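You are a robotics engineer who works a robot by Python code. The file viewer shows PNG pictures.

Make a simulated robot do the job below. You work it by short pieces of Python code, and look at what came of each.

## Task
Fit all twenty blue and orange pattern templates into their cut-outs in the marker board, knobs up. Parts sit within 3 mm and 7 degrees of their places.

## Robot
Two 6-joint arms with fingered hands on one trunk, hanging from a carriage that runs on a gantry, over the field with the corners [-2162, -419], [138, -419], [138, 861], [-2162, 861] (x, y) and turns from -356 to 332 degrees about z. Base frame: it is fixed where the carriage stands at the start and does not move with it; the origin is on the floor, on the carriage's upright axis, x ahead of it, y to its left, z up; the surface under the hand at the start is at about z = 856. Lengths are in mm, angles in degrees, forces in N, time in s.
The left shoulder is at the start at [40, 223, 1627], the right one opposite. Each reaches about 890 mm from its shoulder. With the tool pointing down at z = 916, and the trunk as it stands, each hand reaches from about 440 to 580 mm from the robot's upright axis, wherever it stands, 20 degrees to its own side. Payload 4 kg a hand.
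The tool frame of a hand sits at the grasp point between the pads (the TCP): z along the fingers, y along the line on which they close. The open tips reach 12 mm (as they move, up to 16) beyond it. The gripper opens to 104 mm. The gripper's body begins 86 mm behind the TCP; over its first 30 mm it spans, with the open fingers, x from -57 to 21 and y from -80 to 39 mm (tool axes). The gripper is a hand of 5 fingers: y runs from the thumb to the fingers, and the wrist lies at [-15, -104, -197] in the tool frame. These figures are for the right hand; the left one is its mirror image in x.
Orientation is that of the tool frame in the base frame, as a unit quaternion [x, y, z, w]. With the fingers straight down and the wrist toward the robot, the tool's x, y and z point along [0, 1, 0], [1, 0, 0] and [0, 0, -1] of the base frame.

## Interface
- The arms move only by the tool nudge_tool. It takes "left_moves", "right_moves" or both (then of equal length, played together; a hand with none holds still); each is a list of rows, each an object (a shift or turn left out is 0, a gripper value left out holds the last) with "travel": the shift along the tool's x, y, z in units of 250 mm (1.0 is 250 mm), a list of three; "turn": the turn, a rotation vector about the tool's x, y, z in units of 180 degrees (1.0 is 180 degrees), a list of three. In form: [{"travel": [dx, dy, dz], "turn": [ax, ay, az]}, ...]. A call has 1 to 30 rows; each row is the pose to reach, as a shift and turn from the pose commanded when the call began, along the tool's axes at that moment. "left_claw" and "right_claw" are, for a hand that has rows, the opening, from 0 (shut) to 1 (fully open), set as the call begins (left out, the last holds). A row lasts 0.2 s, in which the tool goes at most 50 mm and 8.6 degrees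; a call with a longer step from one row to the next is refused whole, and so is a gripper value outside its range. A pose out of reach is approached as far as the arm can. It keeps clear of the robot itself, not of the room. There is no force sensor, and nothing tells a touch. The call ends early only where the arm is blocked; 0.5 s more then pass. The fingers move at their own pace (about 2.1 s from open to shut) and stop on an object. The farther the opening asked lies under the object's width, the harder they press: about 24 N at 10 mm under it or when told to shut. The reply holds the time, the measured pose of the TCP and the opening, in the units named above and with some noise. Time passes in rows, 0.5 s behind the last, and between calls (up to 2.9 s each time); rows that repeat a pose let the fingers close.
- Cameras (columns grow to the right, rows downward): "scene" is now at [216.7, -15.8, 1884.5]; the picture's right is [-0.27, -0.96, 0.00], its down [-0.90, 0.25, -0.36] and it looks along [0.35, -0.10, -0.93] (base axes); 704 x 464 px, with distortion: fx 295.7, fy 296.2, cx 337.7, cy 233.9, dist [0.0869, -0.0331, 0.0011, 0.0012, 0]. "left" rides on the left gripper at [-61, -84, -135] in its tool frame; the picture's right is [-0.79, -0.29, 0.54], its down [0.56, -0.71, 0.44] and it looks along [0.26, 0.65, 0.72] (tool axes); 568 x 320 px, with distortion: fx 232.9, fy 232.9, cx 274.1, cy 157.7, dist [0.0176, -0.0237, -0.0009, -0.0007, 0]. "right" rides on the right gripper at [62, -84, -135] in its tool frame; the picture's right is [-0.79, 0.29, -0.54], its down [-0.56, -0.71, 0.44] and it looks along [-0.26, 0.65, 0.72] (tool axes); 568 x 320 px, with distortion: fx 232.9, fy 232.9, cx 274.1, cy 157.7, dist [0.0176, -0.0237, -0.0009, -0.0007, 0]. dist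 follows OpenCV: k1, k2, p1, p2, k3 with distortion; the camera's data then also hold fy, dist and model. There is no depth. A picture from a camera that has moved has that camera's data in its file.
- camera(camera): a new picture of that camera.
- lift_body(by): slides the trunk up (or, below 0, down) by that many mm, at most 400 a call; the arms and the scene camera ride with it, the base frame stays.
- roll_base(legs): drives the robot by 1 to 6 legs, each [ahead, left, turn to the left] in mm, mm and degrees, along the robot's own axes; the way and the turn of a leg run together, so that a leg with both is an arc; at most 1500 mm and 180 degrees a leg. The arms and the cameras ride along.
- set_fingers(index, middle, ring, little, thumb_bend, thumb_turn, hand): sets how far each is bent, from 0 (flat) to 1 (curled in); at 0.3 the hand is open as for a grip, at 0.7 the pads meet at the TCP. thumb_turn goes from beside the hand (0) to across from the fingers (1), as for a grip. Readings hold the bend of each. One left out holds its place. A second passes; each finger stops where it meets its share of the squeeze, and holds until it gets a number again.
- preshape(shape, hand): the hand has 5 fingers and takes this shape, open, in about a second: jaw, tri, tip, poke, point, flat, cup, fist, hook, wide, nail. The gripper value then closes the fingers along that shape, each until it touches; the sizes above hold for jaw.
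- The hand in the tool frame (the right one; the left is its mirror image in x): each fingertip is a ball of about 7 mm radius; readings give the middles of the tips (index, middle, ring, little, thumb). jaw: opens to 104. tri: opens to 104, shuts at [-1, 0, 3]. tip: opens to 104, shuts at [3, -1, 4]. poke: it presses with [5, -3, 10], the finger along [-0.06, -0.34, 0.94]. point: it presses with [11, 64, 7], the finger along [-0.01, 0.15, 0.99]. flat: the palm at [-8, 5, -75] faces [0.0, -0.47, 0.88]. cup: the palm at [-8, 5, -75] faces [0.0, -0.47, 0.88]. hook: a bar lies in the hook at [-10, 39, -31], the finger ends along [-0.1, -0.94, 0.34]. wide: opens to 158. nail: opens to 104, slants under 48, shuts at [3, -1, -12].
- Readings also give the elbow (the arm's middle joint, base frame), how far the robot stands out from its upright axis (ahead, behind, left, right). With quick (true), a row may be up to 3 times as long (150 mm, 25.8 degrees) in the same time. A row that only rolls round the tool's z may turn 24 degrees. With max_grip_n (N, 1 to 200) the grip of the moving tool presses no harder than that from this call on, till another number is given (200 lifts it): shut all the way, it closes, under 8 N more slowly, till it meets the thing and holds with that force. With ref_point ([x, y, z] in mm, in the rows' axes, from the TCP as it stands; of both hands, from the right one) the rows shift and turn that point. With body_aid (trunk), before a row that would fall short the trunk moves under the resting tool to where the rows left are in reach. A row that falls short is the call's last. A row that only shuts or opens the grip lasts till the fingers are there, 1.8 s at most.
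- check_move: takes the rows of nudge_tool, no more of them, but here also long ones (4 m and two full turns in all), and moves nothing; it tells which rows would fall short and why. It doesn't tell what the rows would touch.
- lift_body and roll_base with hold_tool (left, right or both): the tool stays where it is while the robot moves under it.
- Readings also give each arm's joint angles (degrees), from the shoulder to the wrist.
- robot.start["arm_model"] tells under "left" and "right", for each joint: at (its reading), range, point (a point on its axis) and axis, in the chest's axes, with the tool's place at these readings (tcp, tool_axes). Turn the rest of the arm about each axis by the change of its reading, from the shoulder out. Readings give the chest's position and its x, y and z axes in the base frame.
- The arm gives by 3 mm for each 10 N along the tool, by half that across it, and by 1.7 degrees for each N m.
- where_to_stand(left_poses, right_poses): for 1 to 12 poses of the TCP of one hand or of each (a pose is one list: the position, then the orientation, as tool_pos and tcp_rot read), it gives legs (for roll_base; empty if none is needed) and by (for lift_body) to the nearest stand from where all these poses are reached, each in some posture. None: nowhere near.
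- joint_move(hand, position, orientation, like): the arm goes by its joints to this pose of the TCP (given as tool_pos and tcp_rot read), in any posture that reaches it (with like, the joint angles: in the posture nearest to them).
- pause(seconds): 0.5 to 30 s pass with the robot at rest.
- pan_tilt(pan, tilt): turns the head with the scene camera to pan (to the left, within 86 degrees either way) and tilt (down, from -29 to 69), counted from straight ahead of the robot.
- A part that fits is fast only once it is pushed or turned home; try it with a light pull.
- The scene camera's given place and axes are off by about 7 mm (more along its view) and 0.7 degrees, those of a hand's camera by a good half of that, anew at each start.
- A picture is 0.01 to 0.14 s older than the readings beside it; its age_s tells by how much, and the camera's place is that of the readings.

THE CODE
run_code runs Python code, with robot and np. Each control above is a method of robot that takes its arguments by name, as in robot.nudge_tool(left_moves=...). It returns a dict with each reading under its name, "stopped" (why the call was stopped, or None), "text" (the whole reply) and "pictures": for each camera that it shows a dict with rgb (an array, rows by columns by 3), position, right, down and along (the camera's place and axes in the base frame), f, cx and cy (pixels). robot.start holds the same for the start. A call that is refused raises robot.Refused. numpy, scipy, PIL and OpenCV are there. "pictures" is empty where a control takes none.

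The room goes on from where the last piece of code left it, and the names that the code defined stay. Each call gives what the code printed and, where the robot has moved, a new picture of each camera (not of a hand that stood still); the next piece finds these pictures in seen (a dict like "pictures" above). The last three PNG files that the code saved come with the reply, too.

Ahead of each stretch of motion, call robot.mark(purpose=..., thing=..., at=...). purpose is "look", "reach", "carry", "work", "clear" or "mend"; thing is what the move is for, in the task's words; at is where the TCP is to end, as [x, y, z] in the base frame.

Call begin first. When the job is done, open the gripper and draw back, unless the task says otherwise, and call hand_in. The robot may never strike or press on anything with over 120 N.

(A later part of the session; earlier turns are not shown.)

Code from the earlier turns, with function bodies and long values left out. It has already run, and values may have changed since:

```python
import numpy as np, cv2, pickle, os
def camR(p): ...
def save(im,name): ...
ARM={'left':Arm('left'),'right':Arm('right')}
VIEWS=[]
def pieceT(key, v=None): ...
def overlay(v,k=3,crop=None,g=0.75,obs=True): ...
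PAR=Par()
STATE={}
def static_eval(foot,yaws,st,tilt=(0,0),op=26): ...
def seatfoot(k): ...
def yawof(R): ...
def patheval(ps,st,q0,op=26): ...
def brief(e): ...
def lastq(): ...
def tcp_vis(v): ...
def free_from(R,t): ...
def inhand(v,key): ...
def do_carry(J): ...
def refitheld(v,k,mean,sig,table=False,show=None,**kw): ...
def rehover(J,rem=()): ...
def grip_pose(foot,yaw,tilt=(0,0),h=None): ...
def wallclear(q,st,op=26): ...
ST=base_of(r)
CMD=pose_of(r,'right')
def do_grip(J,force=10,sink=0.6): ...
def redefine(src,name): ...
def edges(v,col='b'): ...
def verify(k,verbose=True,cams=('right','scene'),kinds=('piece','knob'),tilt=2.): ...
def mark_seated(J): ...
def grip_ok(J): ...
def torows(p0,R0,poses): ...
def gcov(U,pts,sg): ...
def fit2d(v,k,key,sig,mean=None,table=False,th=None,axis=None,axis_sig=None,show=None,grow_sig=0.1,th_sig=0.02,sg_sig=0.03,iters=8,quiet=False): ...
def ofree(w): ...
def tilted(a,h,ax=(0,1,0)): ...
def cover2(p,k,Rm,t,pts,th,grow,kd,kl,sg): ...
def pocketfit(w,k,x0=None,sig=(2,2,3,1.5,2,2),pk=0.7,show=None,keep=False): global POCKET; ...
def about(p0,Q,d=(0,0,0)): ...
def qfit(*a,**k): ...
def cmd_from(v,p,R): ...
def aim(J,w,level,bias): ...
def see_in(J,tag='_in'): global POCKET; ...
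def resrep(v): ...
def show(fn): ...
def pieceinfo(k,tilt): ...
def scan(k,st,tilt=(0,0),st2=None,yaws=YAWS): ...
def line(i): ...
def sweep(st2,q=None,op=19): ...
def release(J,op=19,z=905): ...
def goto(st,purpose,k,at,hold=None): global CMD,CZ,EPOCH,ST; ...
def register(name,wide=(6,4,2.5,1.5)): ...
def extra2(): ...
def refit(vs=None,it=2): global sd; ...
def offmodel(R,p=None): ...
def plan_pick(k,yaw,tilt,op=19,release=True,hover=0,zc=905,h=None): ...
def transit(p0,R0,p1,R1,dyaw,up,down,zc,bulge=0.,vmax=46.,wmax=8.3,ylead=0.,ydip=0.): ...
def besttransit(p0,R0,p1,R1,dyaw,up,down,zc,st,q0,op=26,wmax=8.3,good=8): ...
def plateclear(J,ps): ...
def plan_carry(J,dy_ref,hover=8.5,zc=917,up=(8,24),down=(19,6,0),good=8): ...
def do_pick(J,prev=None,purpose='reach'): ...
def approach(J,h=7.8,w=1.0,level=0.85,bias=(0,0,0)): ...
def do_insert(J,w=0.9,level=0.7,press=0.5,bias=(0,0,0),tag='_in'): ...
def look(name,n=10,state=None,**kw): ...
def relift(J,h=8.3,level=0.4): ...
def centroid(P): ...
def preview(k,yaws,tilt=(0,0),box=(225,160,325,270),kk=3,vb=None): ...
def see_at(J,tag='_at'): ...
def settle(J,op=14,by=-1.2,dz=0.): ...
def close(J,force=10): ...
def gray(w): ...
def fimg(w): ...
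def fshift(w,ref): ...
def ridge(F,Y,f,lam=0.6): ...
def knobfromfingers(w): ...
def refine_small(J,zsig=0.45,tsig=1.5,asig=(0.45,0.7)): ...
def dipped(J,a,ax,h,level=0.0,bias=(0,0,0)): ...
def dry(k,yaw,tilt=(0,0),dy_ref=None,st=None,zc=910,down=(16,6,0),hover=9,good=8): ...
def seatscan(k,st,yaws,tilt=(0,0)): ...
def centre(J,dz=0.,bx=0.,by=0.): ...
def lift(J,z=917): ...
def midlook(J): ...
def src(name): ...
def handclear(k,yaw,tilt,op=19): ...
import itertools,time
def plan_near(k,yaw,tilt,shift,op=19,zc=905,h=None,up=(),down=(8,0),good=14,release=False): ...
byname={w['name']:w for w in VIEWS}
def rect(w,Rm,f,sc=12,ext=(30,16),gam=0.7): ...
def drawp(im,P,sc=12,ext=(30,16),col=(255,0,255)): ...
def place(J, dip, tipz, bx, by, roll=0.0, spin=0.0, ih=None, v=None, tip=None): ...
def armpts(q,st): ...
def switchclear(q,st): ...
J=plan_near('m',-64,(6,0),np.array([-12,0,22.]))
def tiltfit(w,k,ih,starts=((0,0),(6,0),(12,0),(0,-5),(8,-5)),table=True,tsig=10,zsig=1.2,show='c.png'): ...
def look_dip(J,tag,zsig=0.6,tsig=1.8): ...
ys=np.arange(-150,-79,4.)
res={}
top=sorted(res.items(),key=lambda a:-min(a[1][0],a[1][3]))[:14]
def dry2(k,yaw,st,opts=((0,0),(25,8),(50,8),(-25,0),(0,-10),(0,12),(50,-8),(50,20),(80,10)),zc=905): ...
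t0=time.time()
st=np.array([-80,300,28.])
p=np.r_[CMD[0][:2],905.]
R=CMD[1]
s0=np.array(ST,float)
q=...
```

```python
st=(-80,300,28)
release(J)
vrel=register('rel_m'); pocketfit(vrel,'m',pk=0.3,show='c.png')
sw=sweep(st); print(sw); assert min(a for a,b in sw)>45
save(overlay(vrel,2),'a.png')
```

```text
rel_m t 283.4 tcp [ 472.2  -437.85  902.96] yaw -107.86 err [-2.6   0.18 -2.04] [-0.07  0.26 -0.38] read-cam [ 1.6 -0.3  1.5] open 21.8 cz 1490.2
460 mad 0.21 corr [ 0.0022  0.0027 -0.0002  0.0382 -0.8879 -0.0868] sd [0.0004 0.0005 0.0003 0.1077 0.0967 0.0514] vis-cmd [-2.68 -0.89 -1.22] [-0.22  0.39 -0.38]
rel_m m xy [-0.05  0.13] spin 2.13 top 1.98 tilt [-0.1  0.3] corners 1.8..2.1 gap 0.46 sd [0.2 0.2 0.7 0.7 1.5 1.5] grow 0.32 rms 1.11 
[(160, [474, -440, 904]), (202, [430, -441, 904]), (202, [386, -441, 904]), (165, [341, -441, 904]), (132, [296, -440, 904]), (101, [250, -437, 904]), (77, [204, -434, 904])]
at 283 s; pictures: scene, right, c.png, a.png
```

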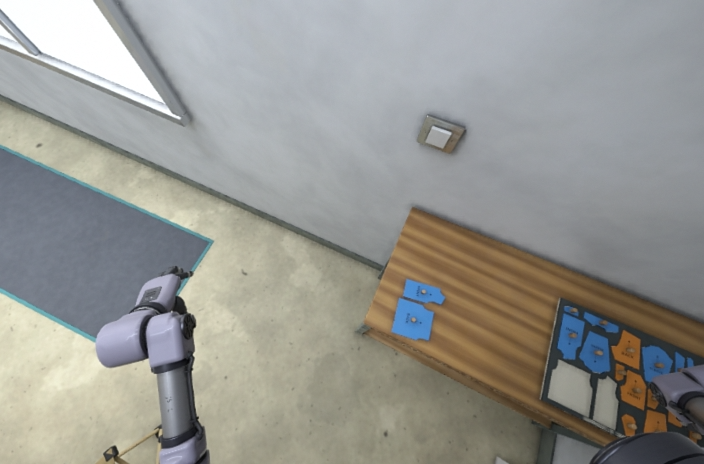

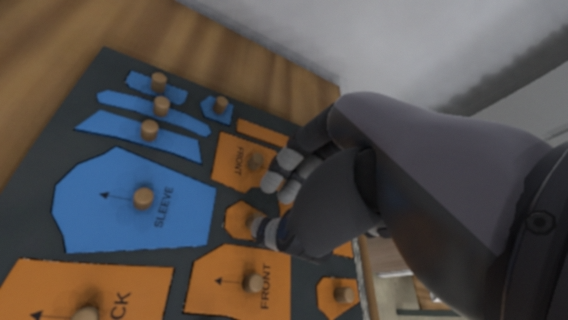

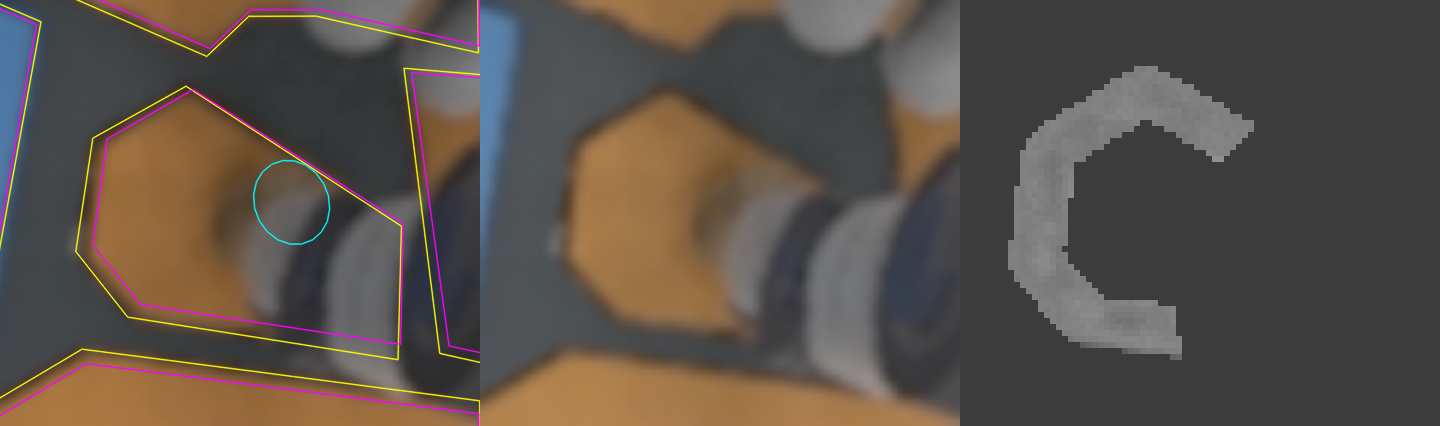

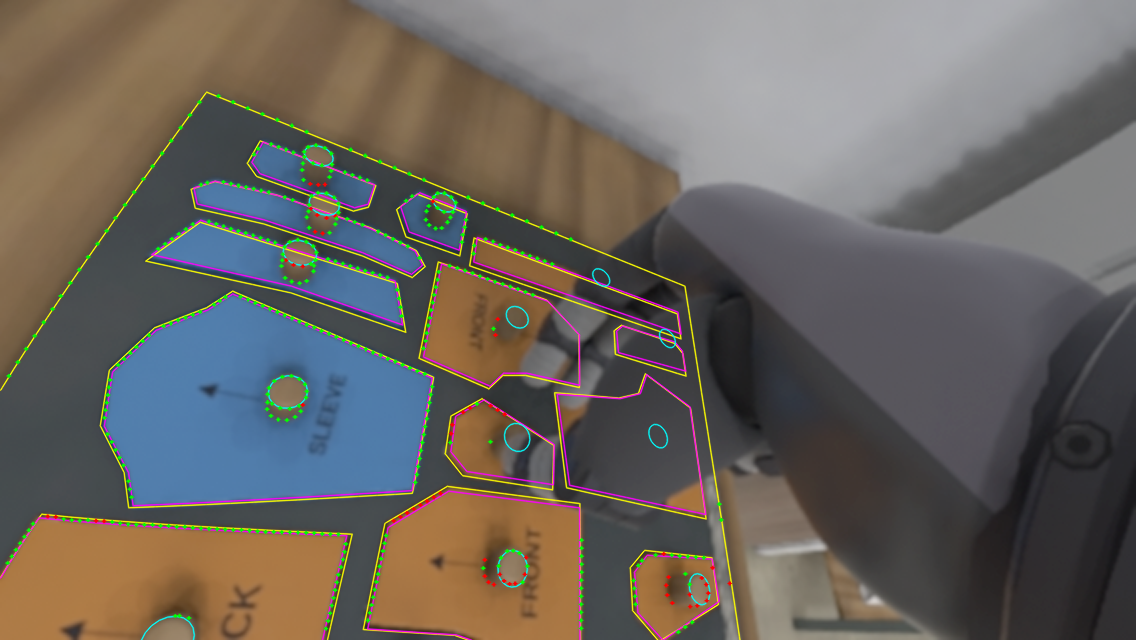

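```python
goto(st,'reach','q',grip_pose(pieceT(STATE['q'])[1],-130)[0])
v=register('reg_q')
save(overlay(v,2),'a.png')
```

```text
stopped None stand [-80.5 299.8  28.3] cz 1489.4 hand [ 207.4 -431.6  904.3] yaw -119.9 t 285.0
reg_q t 285.0 tcp [ 205.96 -433.05  904.88] yaw -119.85 err [-1.44 -1.45  0.58] [0.06 0.12 0.02] read-cam [ 1.4  1.4 -0.6] open 21.8 cz 1489.4
36 mad 0.11 corr [ 0.0018 -0.0005 -0.0004  0.2283  1.4822  0.4451] sd [0.0025 0.0029 0.0025 0.7958 0.5684 0.603 ] vis-cmd [-1.95 -0.6  -0.26] [-0.01  0.12  0.09]
at 285 s; pictures: scene, right, left, a.png
```

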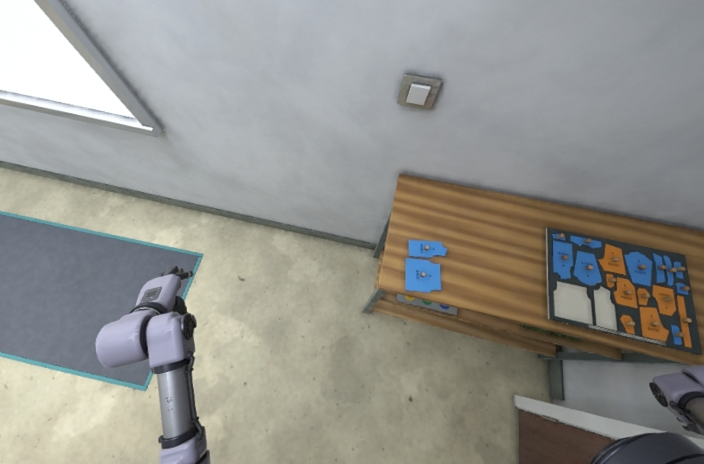

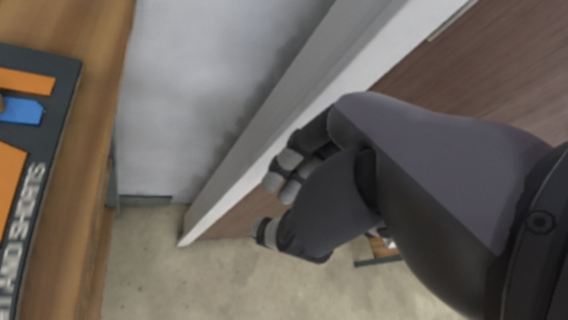

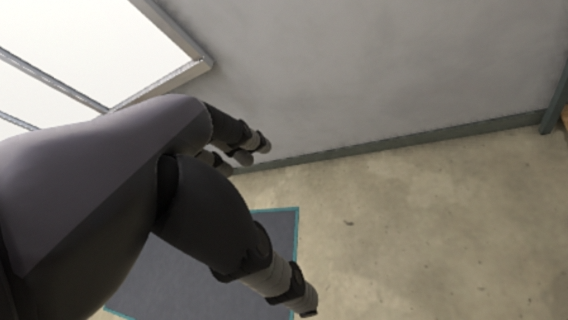

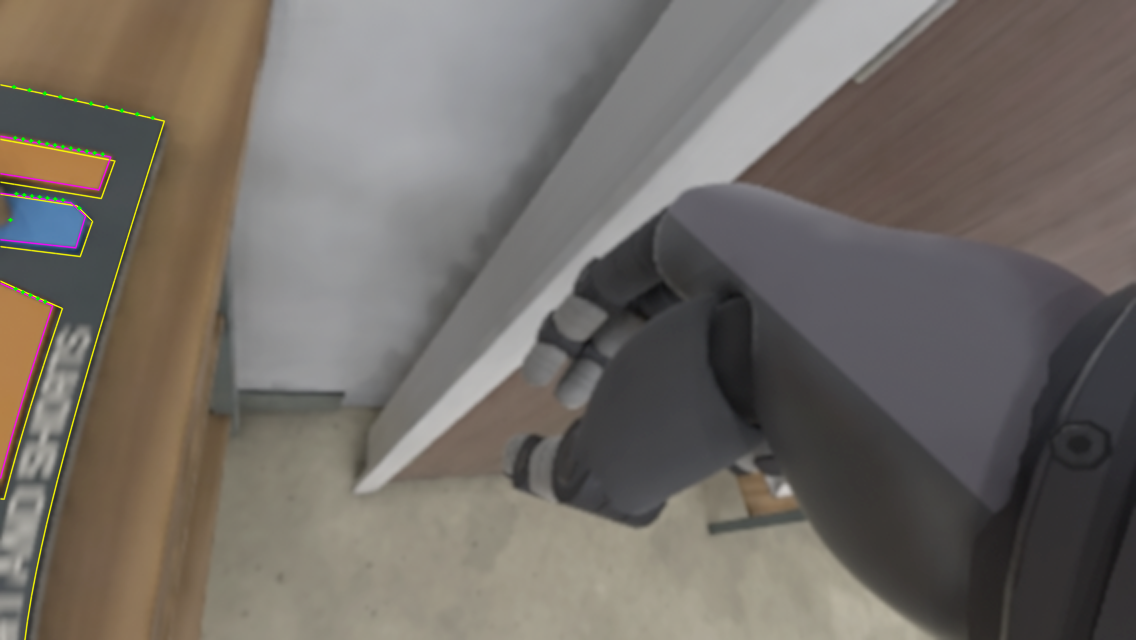

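```python
J=plan_pick('q',-130,(0,0),op=21,release=False,hover=3.0)
print([ (p.round(0).tolist(),round(yawof(R))) for p,R in J['ps']]); print(wallclear(J['e']['Q'],ST,19).round(0)); print(J['e']['Q'].min(0).round(),J['e']['Q'].max(0).round())
```

```text
q blue FRONT (2) dyaw -10 {'score': 6.4, 'm': 6.4, 'w': 90.1, 'dq': 6.8, 'n': 21, 'b': (80, 8)} knobs 51.1 board 312.1 vis (0.11, 67) off [-1.9 -0.6 -0.2]
[([215.0, -425.0, 905.0], -120), ([239.0, -404.0, 905.0], -119), ([271.0, -373.0, 905.0], -118), ([301.0, -341.0, 905.0], -117), ([328.0, -307.0, 905.0], -116), ([353.0, -273.0, 905.0], -116), ([376.0, -237.0, 905.0], -116), ([397.0, -201.0, 905.0], -116), ([415.0, -163.0, 905.0], -117), ([431.0, -125.0, 905.0], -118), ([444.0, -85.0, 905.0], -119), ([455.0, -44.0, 905.0], -120), ([464.0, -3.0, 905.0], -122), ([471.0, 40.0, 905.0], -123), ([475.0, 84.0, 905.0], -125), ([477.0, 129.0, 905.0], -128), ([477.0, 160.0, 903.0], -129), ([476.0, 170.0, 898.0], -130), ([476.0, 170.0, 882.0], -130), ([476.0, 170.0, 874.0], -130), ([476.0, 170.0, 872.0], -130)]
[ 90. 120. 163. 207. 250. 270. 246. 225. 206. 189. 174. 161. 150. 142. 136. 132. 131. 131. 131. 131. 131.]
[ -51.    4.   30.  -12. -108.  139.] [ 33.  56.  75.  43. -47. 157.]
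at 285 s; pictures: none, as the robot has not moved
```

```python
v=do_pick(J)
save(overlay(v,3,(0,0,400,320)),'a.png')
```

```text
q_at t 289.7 tcp [473.51 169.47 872.53] yaw -130.00 err [-2.79 -0.75  0.79] [ 0.24  0.06 -0.  ] read-cam [ 2.4 -0.7  0.7] open 22.9 cz 1489.4
fit2d q [472.42 170.93 -80.75 854.15  -0.02   0.09] grow,kd,kl,th,sg [0.37 0.28 0.85 4.7  1.55] sd [0.15 0.05 0.06 0.19 0.09 0.09] px 2648 rms 1.82 
(61, 0.1) map moved [-0.01  0.04  0.  ] fit-map [-0.31 -0.08  0.03 -0.09] hand off by (tool) [ 0.52  0.9  -3.24] vis-cmd [-2.35 -1.66 -0.03]
at 290 s; pictures: scene, right, b.png, a.png
```

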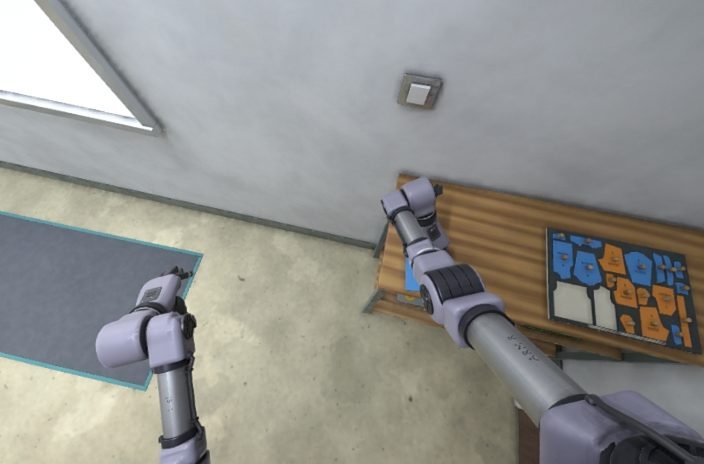

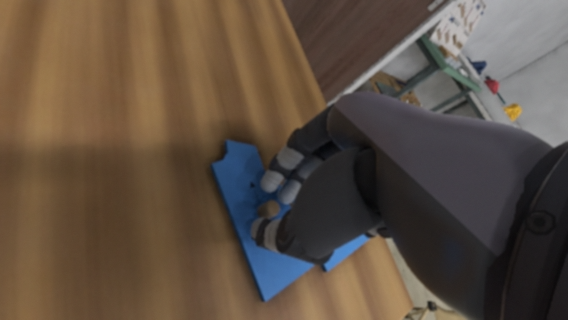

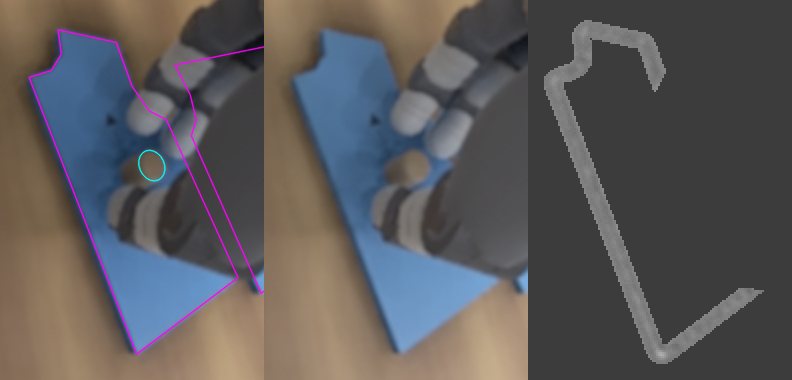

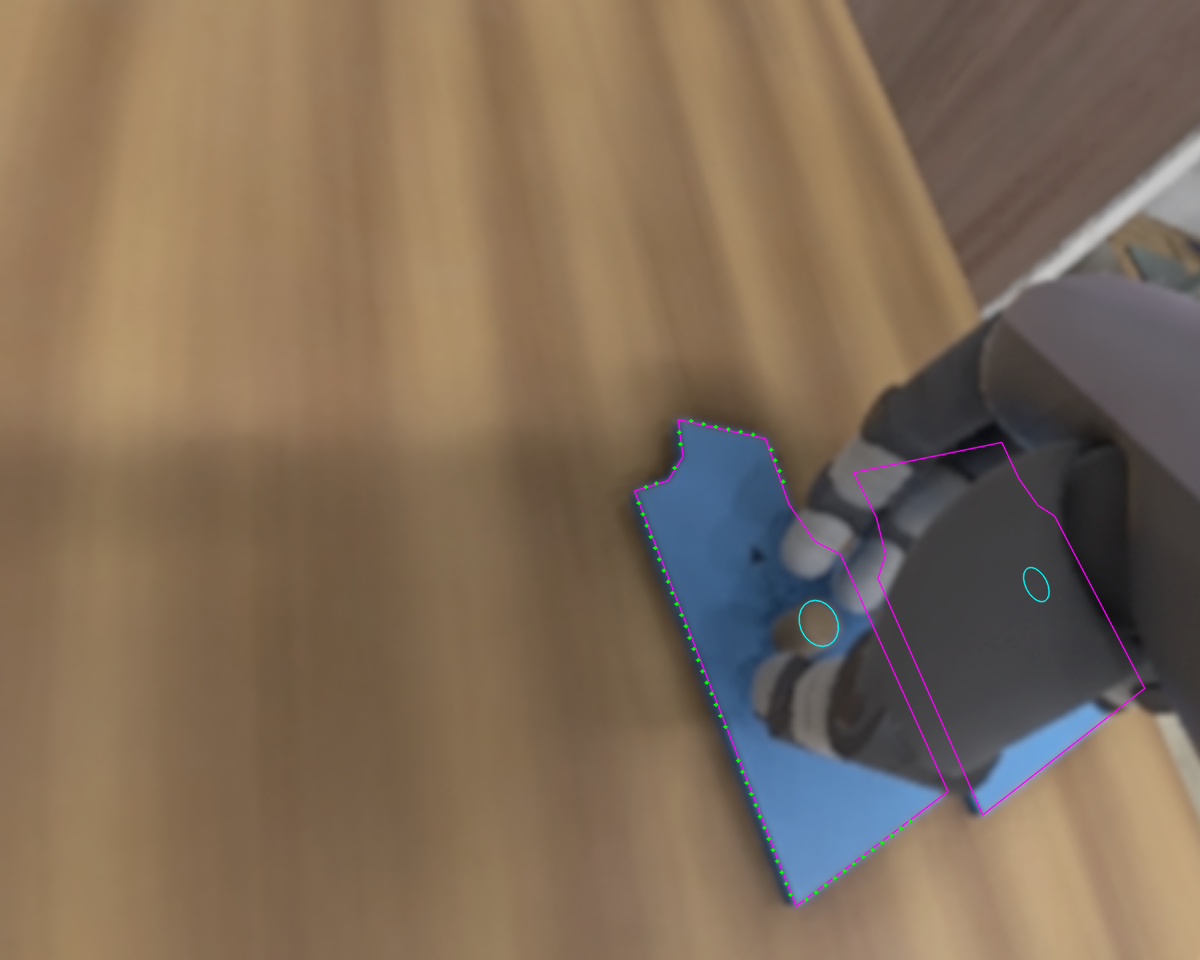

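```python
settle(J,op=15,by=-0.6,dz=-0.3); v=close(J); grip_ok(J); plan_carry(J,81,hover=10,zc=908,up=(8,22),down=(16,6,0),good=6.5)
print([ (p.round(0).tolist(),round(yawof(R))) for p,R in J['ps']]); print(J['e']['Q'].min(0).round(),J['e']['Q'].max(0).round(),plateclear(J,J['ps']))
```

```text
settle [ 0.57  1.5  -3.54]
tips [[7.1, 15.4, 4.1], [-10.4, 14.6, 4.2], [0.3, -14.5, 1.6]]
tips [[5.4, 8.4, 4.8], [-9.5, 9.2, 3.2], [0.4, -11.4, 2.9]] open 5.4
q_grip t 291.7 tcp [474.21 170.93 867.94] yaw -129.99 err [-2.65 -0.79 -0.27] [0.24 0.06 0.01] read-cam [3.8 0.1 0.9] open 5.4 cz 1489.4
located (10, 0.02)
held q [473.19 172.52 -83.75 854.01  -0.01  -0.56] sd [0.07 0.05 0.09 0.09 0.15 0.14] n 70 rms 0.12 | scene n 10 mad 0.02 
   foot [-2.57 -1.13 13.55] axis@tips [-2.67 -1.09] tilt(x,y) [-0.6   0.22] spin 43.79
fit2d q [473.17 172.54 -83.69 854.2   -0.13  -0.39] grow,kd,kl,th,sg [0.25 0.26 0.85 4.7  1.55] sd [0.12 0.06 0.09 0.16 0.15 0.17] px 2855 rms 1.91 
   foot [-2.6  -1.13 13.36] axis@tips [-2.69 -1.13] tilt(x,y) [-0.56  0.02] spin 43.73
   shift on closing [0.44 1.53] spin -2.9 vis-cmd [-2.41 -1.77 -0.66]
q dyaw 83.7 to yaw -46 {'score': 7.0, 'm': 7.0, 'w': 130.7, 'dq': 9.7, 'n': 20, 'b': (25, 8)} knobs at seat 30.3 plate 20.7
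[([477.0, 172.0, 876.0], -130), ([477.0, 172.0, 890.0], -130), ([477.0, 163.0, 904.0], -128), ([479.0, 138.0, 908.0], -123), ([480.0, 101.0, 908.0], -115), ([480.0, 64.0, 908.0], -107), ([479.0, 27.0, 908.0], -100), ([477.0, -10.0, 908.0], -93), ([473.0, -46.0, 908.0], -86), ([469.0, -83.0, 908.0], -80), ([464.0, -119.0, 908.0], -74), ([458.0, -156.0, 908.0], -69), ([451.0, -192.0, 908.0], -63), ([442.0, -228.0, 908.0], -59), ([433.0, -263.0, 908.0], -54), ([423.0, -299.0, 908.0], -50), ([415.0, -323.0, 906.0], -47), ([412.0, -331.0, 900.0], -46), ([412.0, -331.0, 890.0], -46), ([412.0, -331.0, 884.0], -46)]
[ -36.    4.   32.  -16. -107.   87.] [ 33.  53.  79.  14. -20. 157.] [56.3, 56.4, 56.5, 51.9, 48.7, 56.2, 85.6, 99.0, 99.0, 95.9, 66.3, 42.5, 27.1, 24.1, 28.9, 26.7, 25.3, 21.5, 20.8, 20.7]
at 292 s; pictures: scene, right, b.png
```

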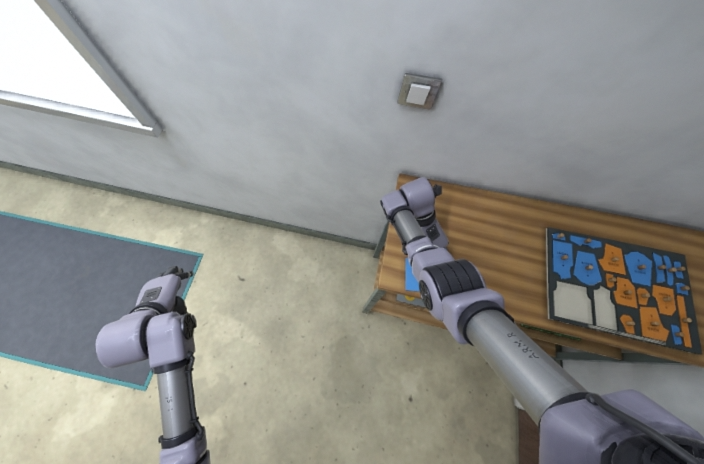

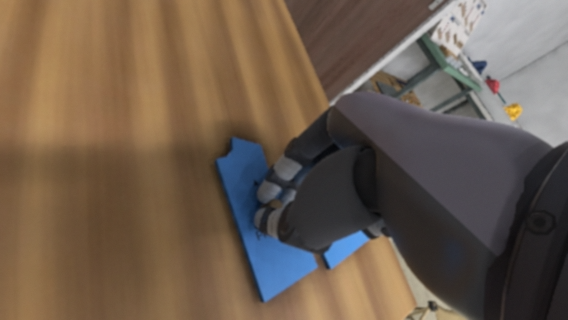

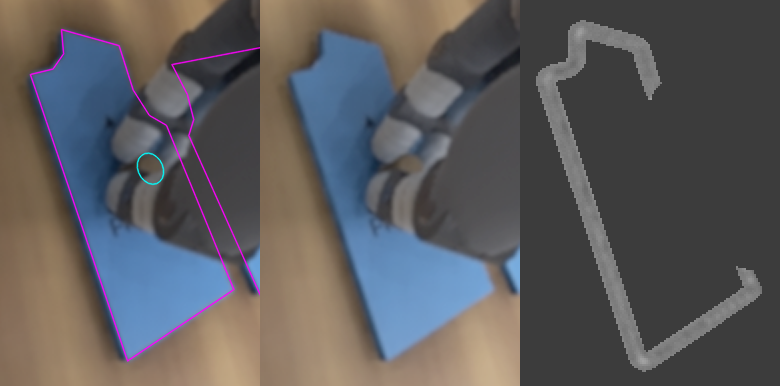

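```python
v=do_carry(J); rehover(J)
save(overlay(v,3,(100,40,400,320)),'a.png')
```

```text
tips [[5.8, 7.0, 4.8], [-8.8, 8.0, 4.1], [-0.2, -9.8, 3.6]]
q_hov t 296.2 tcp [ 411.83 -332.14  883.27] yaw -46.21 err [-0.32 -0.95 -0.75] [0.3  0.07 0.1 ] read-cam [-0.4 -0.2  0. ] open 2.8 cz 1489.4
located (459, 0.23)
fit2d q [ 408.7  -333.35   -1.39  869.93    2.93    0.24] grow,kd,kl,th,sg [0.1  0.24 0.98 4.7  1.53] sd [0.06 0.15 0.12 0.2  0.23 0.21] px 2561 rms 1.29 
   foot [-2.44 -1.22 13.7 ] axis@tips [-2.72 -0.86] tilt(x,y) [-1.67  2.11] spin 45.30
   was foot [-2.6  -1.13 13.36] axis@tips [-2.69 -1.13] tilt(x,y) [-0.56  0.02] spin 43.73
   off seat: xy [-0.09 -0.81] spin -1.39 height 9.54 tilt [2.9 0.2] | vis-cmd [-0.85 -1.41 -0.39]
   off seat: xy [-0.07 -0.83] spin -1.39 height 9.50 tilt [2.9 0.2] mad 0.21 zs-zb [1.65504614]
at 296 s; pictures: scene, right, b.png, a.png
```

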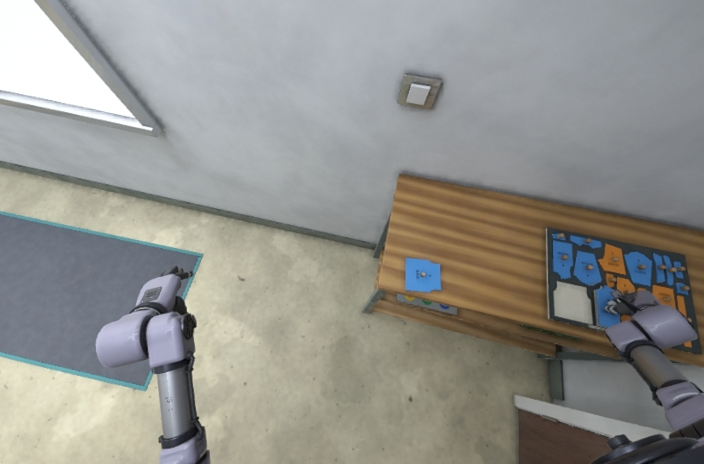

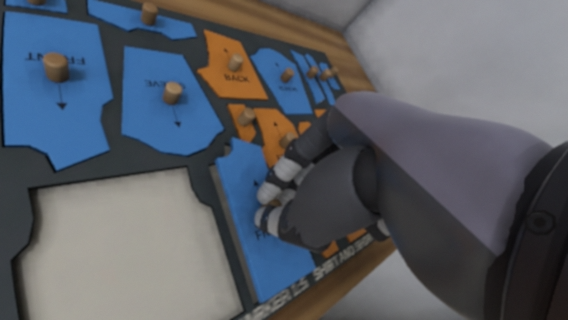

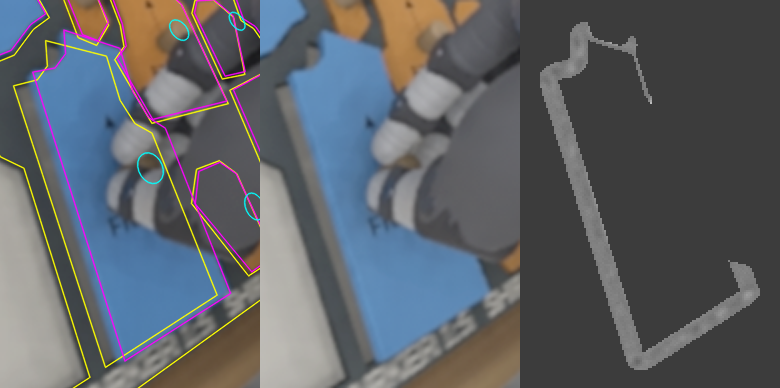

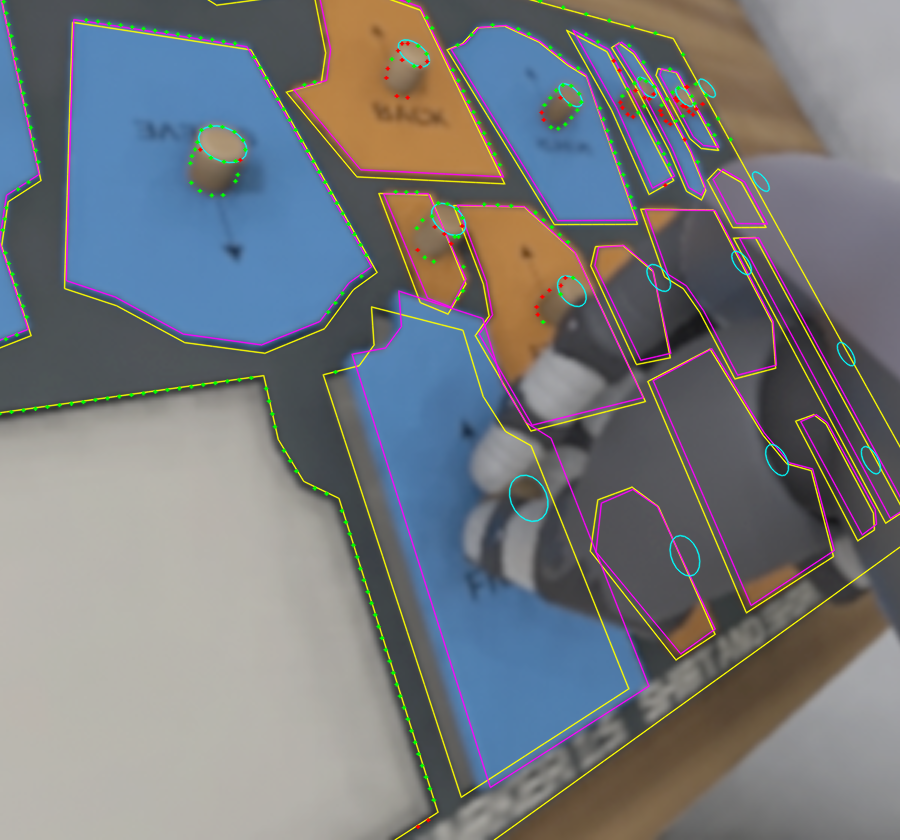

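```python
v=approach(J,h=6.3,w=1.0,level=0.75)
```

```text
correction [-0.01  1.41 -9.53] [-2.2  -0.22  1.39]
tips [[5.8, 7.0, 4.8], [-8.8, 8.0, 4.1], [-0.2, -9.8, 3.6]]
q_hov2 t 297.0 tcp [ 411.12 -330.92  881.52] yaw -44.77 err [-1.02 -1.14  0.73] [ 0.3  -0.08  0.14] read-cam [ 0.8 -0.1 -1.8] open 2.8 cz 1489.4
located (456, 0.19)
fit2d q [ 408.57 -332.11   -0.12  867.27    1.09    0.02] grow,kd,kl,th,sg [0.11 0.24 0.91 4.7  1.51] sd [0.07 0.16 0.12 0.19 0.23 0.2 ] px 2602 rms 1.48 
   foot [-2.53 -1.17 13.66] axis@tips [-2.83 -0.77] tilt(x,y) [-1.8   2.36] spin 45.35
   was foot [-2.6  -1.13 13.36] axis@tips [-2.69 -1.13] tilt(x,y) [-0.56  0.02] spin 43.73
   off seat: xy [-0.22  0.43] spin -0.12 height 6.88 tilt [1.1 0. ] | vis-cmd [-1.05 -0.92  0.12]
   off seat: xy [-0.22  0.43] spin -0.12 height 6.88 tilt [1.1 0. ] mad 0.18 zs-zb [1.65480237]
at 297 s; pictures: scene, b.png
```

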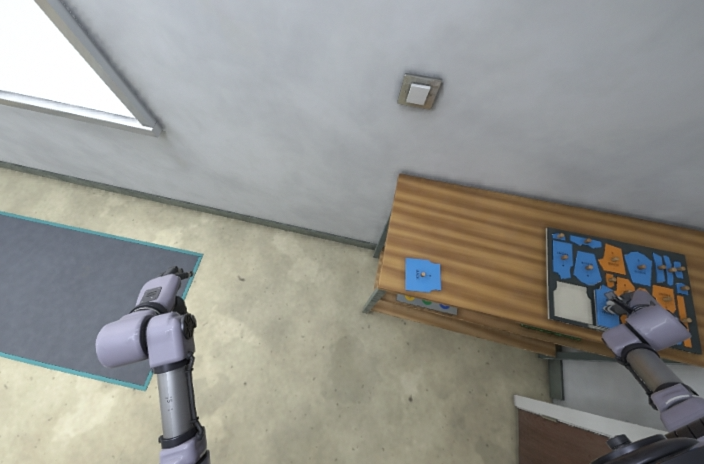

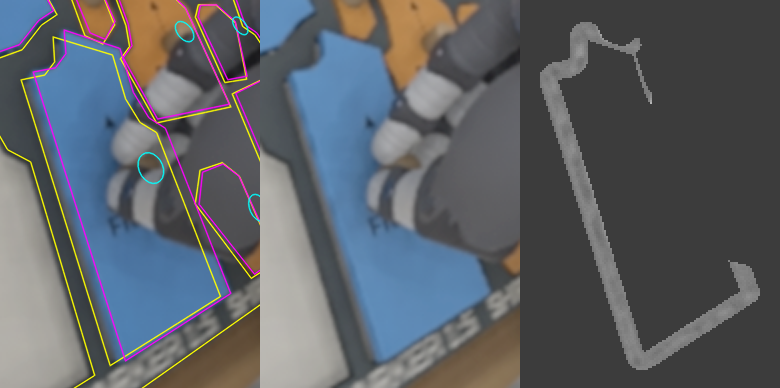

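```python
v=do_insert(J,w=1.0,level=0.8,press=0.5,bias=(-0.1,0.1,0))
save(overlay(v,3,(100,40,400,320)),'a.png')
```

```text
correction [ 0.11 -0.12 -6.9 ] [-0.87 -0.02  0.12]
tips [[5.8, 7.0, 4.8], [-8.8, 8.0, 4.1], [-0.2, -9.8, 3.6]]
q_in t 298.3 tcp [ 411.31 -330.41  873.76] yaw -44.71 err [-0.94 -0.53  0.37] [0.11 0.15 0.05] read-cam [ 0.2 -0.5  0.8] open 3.0 cz 1489.5
(437, 0.16) hand over target [0.51 0.74 0.69]
q_in q xy [0.3  0.41] spin -0.08 top 2.02 tilt [ 0.  -0.1] corners 2.0..2.1 gap 0.66 sd [0.1 0.2 0.1 0.2 0.3 0.2] grow 0.37 rms 1.21 
   foot [-2.8  -0.94 14.02] axis@tips [-3.17 -0.57] tilt(x,y) [-2.08  2.11] spin 45.36
at 298 s; pictures: scene, right, b.png, a.png
```

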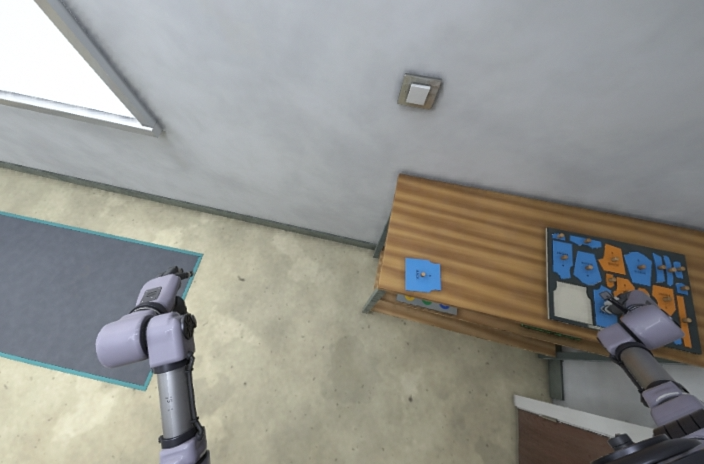

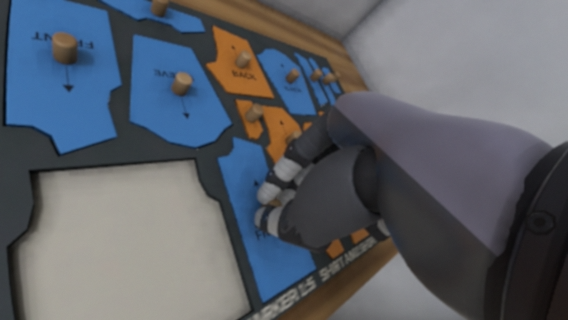

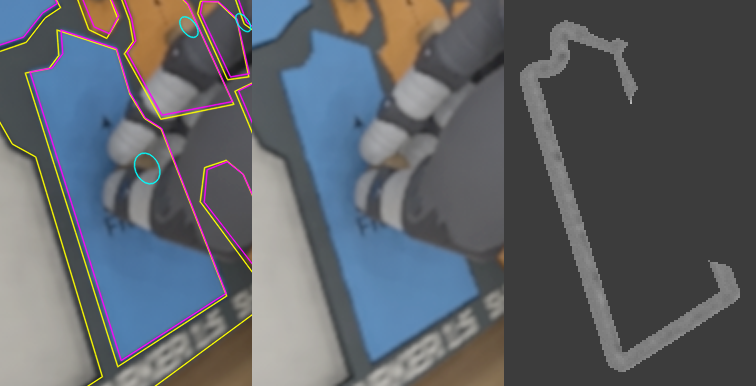

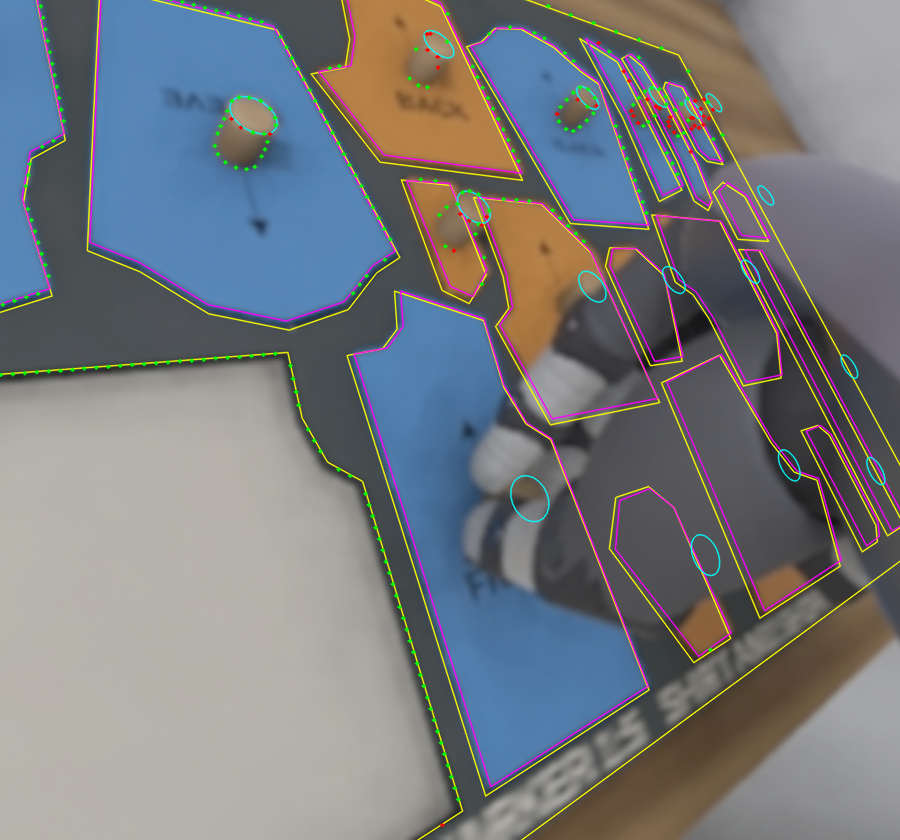

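```python
pocketfit(v,'k',pk=0.3,show='c.png'); pocketfit(byname['q_hov'] if 'q_hov' in byname else [w for w in VIEWS if w['name']=='q_hov'][0],'k',pk=0.3)
mark_seated(J); Jq=J
for y in (-110,-114,-118):
    s,b,e=dry2('p',y,ST); print(y,s,b)
J=plan_pick('p',-114,(0,0),hover=1.5)
print([ (p.round(0).tolist(),round(yawof(R))) for p,R in J['ps']]); print(J['e']['Q'].min(0).round(),J['e']['Q'].max(0).round())
```

```text
q_in k xy [-0.58  0.19] spin 0.14 top 3.13 tilt [0.  0.5] corners 3.0..3.3 gap 0.55 sd [0.2 0.3 0.5 0.3 1.3 0.8] grow 0.30 rms 2.44 
q_hov k xy [-0.57  0.19] spin 0.48 top 3.10 tilt [-0.6  0.4] corners 2.9..3.3 gap 0.57 sd [0.3 0.3 0.5 0.4 1.3 1. ] grow 0.33 rms 3.05 
-110 6.0 (0, 0)
-114 4.2 (0, 0)
-118 2.6 (0, 0)
p blue BACK dyaw -69 {'score': 3.9, 'm': 3.9, 'w': 229.2, 'dq': 12.0, 'n': 19, 'b': (0, 0)} knobs 40.7 board 310.1 vis (0.1, 86) off [-2.  -1.7 -0. ]
[([412.0, -330.0, 873.0], -45), ([412.0, -330.0, 883.0], -45), ([412.0, -330.0, 897.0], -45), ([412.0, -320.0, 903.0], -46), ([410.0, -291.0, 905.0], -50), ([409.0, -249.0, 905.0], -56), ([407.0, -206.0, 905.0], -62), ([405.0, -164.0, 905.0], -68), ([403.0, -121.0, 905.0], -74), ([401.0, -78.0, 905.0], -79), ([399.0, -36.0, 905.0], -85), ([397.0, 7.0, 905.0], -91), ([395.0, 50.0, 905.0], -97), ([393.0, 92.0, 905.0], -103), ([391.0, 135.0, 905.0], -109), ([389.0, 164.0, 903.0], -113), ([389.0, 173.0, 896.0], -114), ([389.0, 173.0, 880.0], -114), ([389.0, 173.0, 872.0], -114), ([389.0, 173.0, 870.0], -114)]
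[ -38.   -3.   51.  -25. -110.   93.] [ 10.  51.  89.   5. -20. 144.]
at 298 s; pictures: c.png
```

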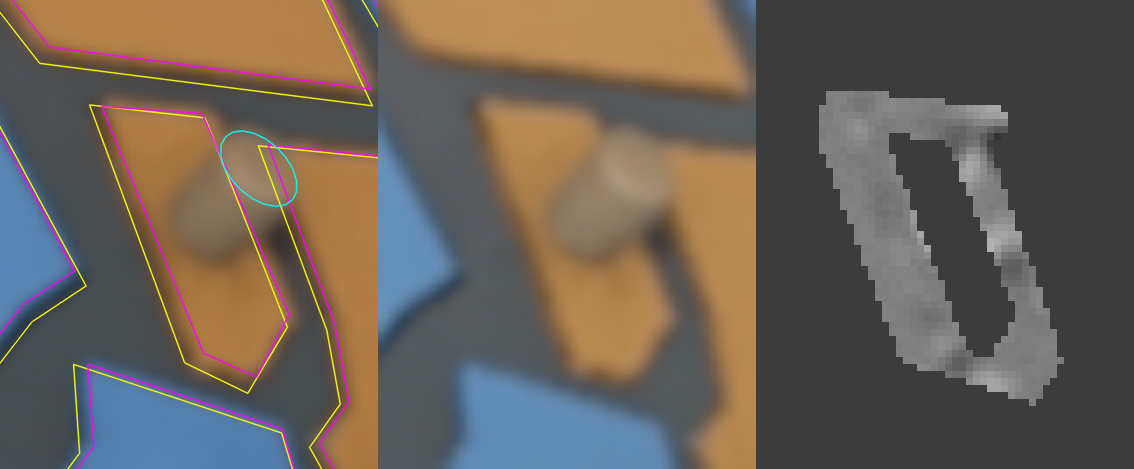

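```python
J=plan_pick('p',-110,(0,0),hover=1.5)
v=do_pick(J,'q')
save(overlay(v,3,(0,0,400,320)),'a.png')
```

```text
p blue BACK dyaw -65 {'score': 5.6, 'm': 5.6, 'w': 233.0, 'dq': 11.8, 'n': 19, 'b': (0, 0)} knobs 40.7 board 309.8 vis (0.11, 85) off [-1.9 -1.7 -0. ]
p_at t 303.4 tcp [384.47 172.71 870.62] yaw -109.92 err [-4.54 -0.79  0.54] [-0.02  0.04  0.08] read-cam [ 3.2 -0.7  1.7] open 19.8 cz 1489.4
fit2d p [384.7  172.42 -82.08 854.31   0.03  -0.02] grow,kd,kl,th,sg [0.32 0.37 0.85 4.7  1.52] sd [0.13 0.09 0.03 0.21 0.08 0.08] px 3103 rms 1.90 
(77, 0.09) map moved [-0.07  0.03  0.02] fit-map [-0.32 -0.11  0.05  0.09] hand off by (tool) [-0.35 -0.39 -1.98] vis-cmd [-2.44 -1.28  0.48]
at 303 s; pictures: scene, right, b.png, a.png
```

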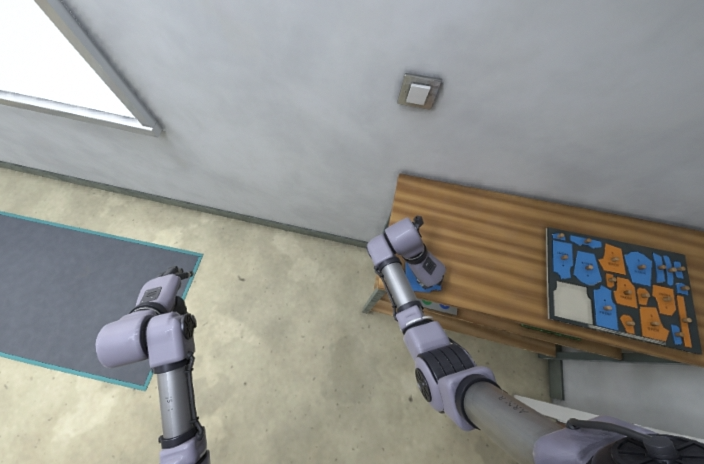

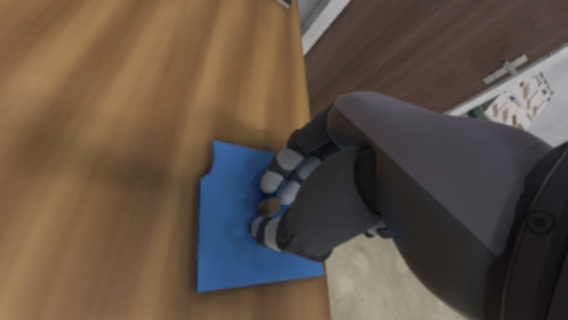

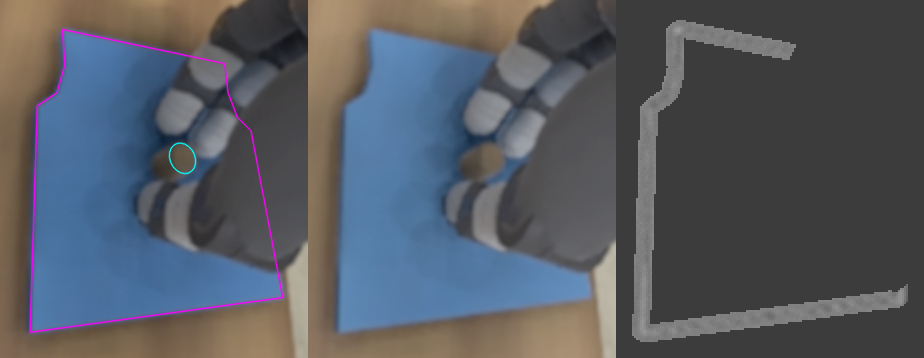

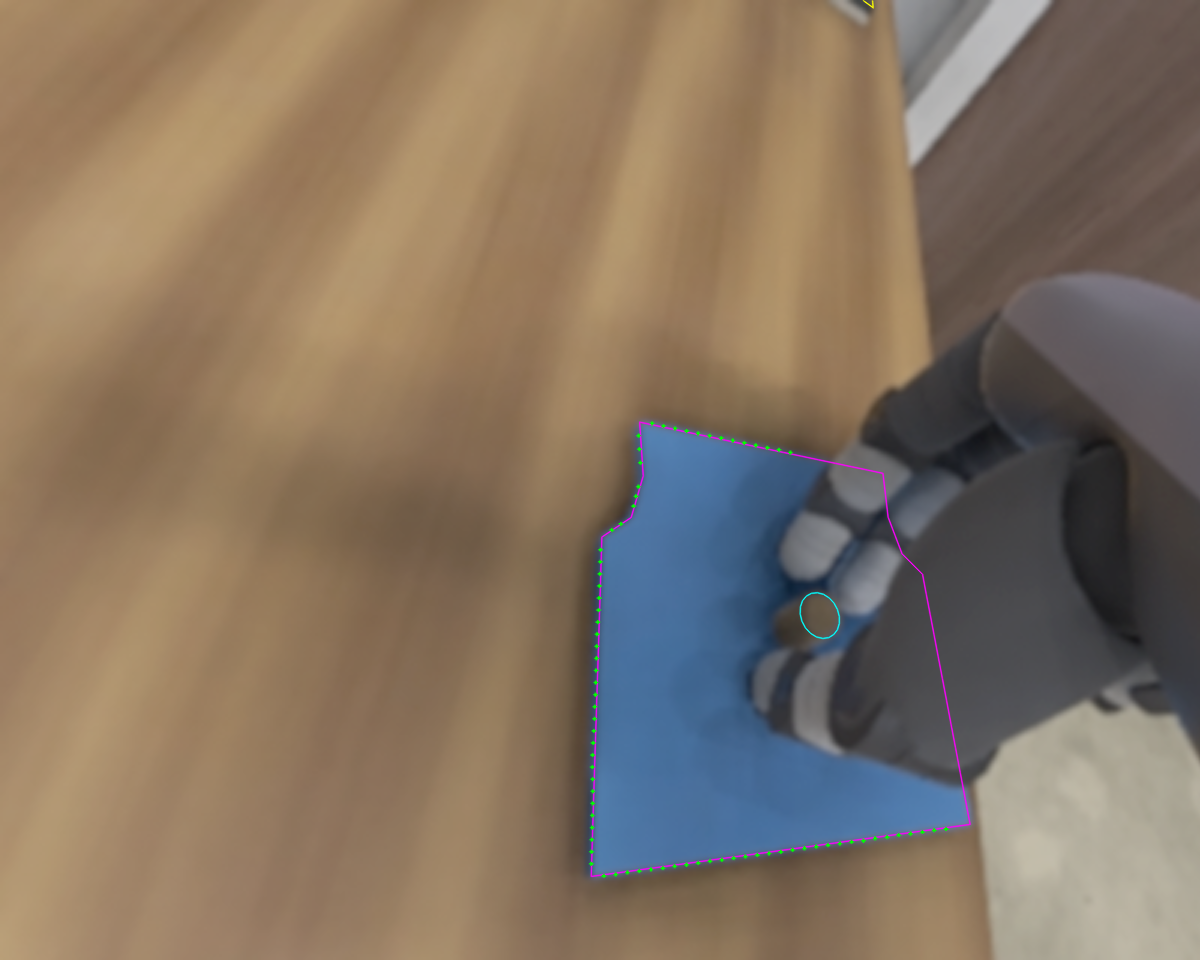

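```python
settle(J,op=15,by=-0.6,dz=-0.2); v=close(J); grip_ok(J); plan_carry(J,82,hover=11,zc=908,up=(8,22),down=(15,6,0),good=5)
print([ (p.round(0).tolist(),round(yawof(R))) for p,R in J['ps']]); print(J['e']['Q'].min(0).round(),J['e']['Q'].max(0).round(),plateclear(J,J['ps']))
```

```text
settle [ 0.41  0.08 -2.18]
tips [[7.3, 15.0, 4.2], [-9.4, 15.3, 3.6], [-0.2, -14.5, 2.7]]
tips [[5.8, 8.7, 3.4], [-10.4, 9.3, 4.2], [-0.3, -11.4, 2.4]] open 4.5
p_grip t 305.6 tcp [386.68 172.32 869.16] yaw -110.00 err [-2.74 -1.26  1.26] [ 0.01 -0.04 -0.  ] read-cam [1.2 0.5 0.3] open 4.5 cz 1489.4
Traceback (most recent call last):
  File "code248", line 1, in <module>
    settle(J,op=15,by=-0.6,dz=-0.2); v=close(J); grip_ok(J); plan_carry(J,82,hover=11,zc=908,up=(8,22),down=(15,6,0),good=5)
                                       ~~~~~^^^
ValueError: need at least one array to concatenate
at 306 s; pictures: scene, right
```

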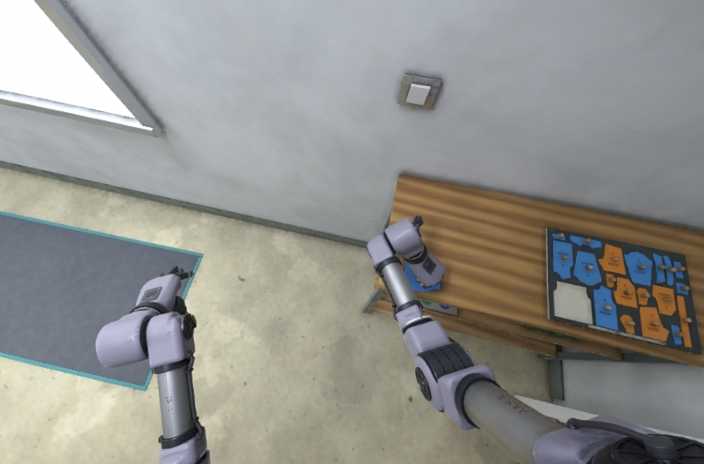

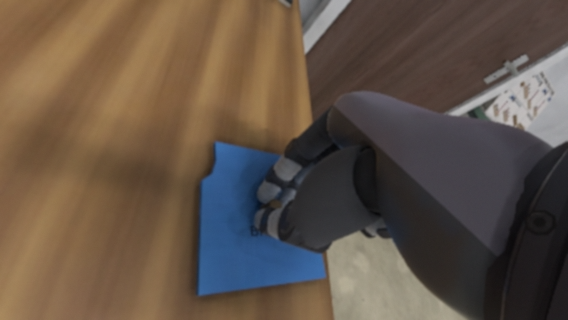

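```python
v=VIEWS[-1]; print(v['name']); va=J['v']; vk=('view',v['name'],'right'); k='p'
PAR.v[vk][:3]=PAR[('view',va['name'],'right')][:3]; PAR.v[vk][3:]=0; PAR.v[vk][3:]=camR(v).T@(CMD[0]+(tcp_vis(va)[0]-va['cmd'][0])-tcp_vis(v)[0]); print('vis-cmd',(tcp_vis(v)[0]-CMD[0]).round(2))
v['obs']=[]; J['st']={j:x for j,x in STATE.items() if j!=k}
Rm,f=pieceT(STATE[k]); m=free_from(Rm,f)
key=refitheld(v,k,m,[3,3,8,1.0,0.7,0.7],True,'b.png',axis_sig=1.5,iters=14); J['ih0']=inhand(v,key); J['vg']=v; print(knobfromfingers(v))
plan_carry(J,82,hover=11,zc=908,up=(8,22),down=(15,6,0),good=5)
print([ (p.round(0).tolist(),round(yawof(R))) for p,R in J['ps']]); print(J['e']['Q'].min(0).round(),J['e']['Q'].max(0).round(),plateclear(J,J['ps']))
```

```text
p_grip
vis-cmd [-2.44 -1.28  0.48]
fit2d p [384.72 174.49 -82.51 854.26  -0.03  -0.07] grow,kd,kl,th,sg [0.21 0.35 0.85 4.7  1.52] sd [0.18 0.11 0.03 0.29 0.13 0.11] px 3359 rms 2.19 
   foot [-2.9  -1.28 14.12] axis@tips [-2.9  -1.28] tilt(x,y) [ 0.03 -0.03] spin 62.45
[-2.1705137 -1.2213279]
p dyaw 82.5 to yaw -27 {'score': 5.7, 'm': 5.7, 'w': 232.6, 'dq': 13.5, 'n': 17, 'b': (0, 0)} knobs at seat 43.0 plate 28.7
[([389.0, 174.0, 876.0], -110), ([389.0, 174.0, 890.0], -110), ([390.0, 165.0, 904.0], -108), ([391.0, 138.0, 908.0], -103), ([393.0, 100.0, 908.0], -95), ([395.0, 61.0, 908.0], -88), ([396.0, 22.0, 908.0], -80), ([398.0, -17.0, 908.0], -73), ([400.0, -56.0, 908.0], -65), ([402.0, -95.0, 908.0], -57), ([403.0, -133.0, 908.0], -50), ([405.0, -172.0, 908.0], -42), ([407.0, -211.0, 908.0], -34), ([408.0, -237.0, 906.0], -29), ([408.0, -246.0, 901.0], -27), ([408.0, -246.0, 892.0], -27), ([408.0, -246.0, 886.0], -27)]
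[ -45.   -3.   66.  -28. -108.   95.] [  9.  53.  94.  -3. -16. 140.] [99.0, 99.0, 99.0, 99.0, 99.0, 99.0, 99.0, 99.0, 99.0, 99.0, 99.0, 81.7, 64.2, 39.1, 29.3, 28.7, 28.7]
at 306 s; pictures: b.png
```

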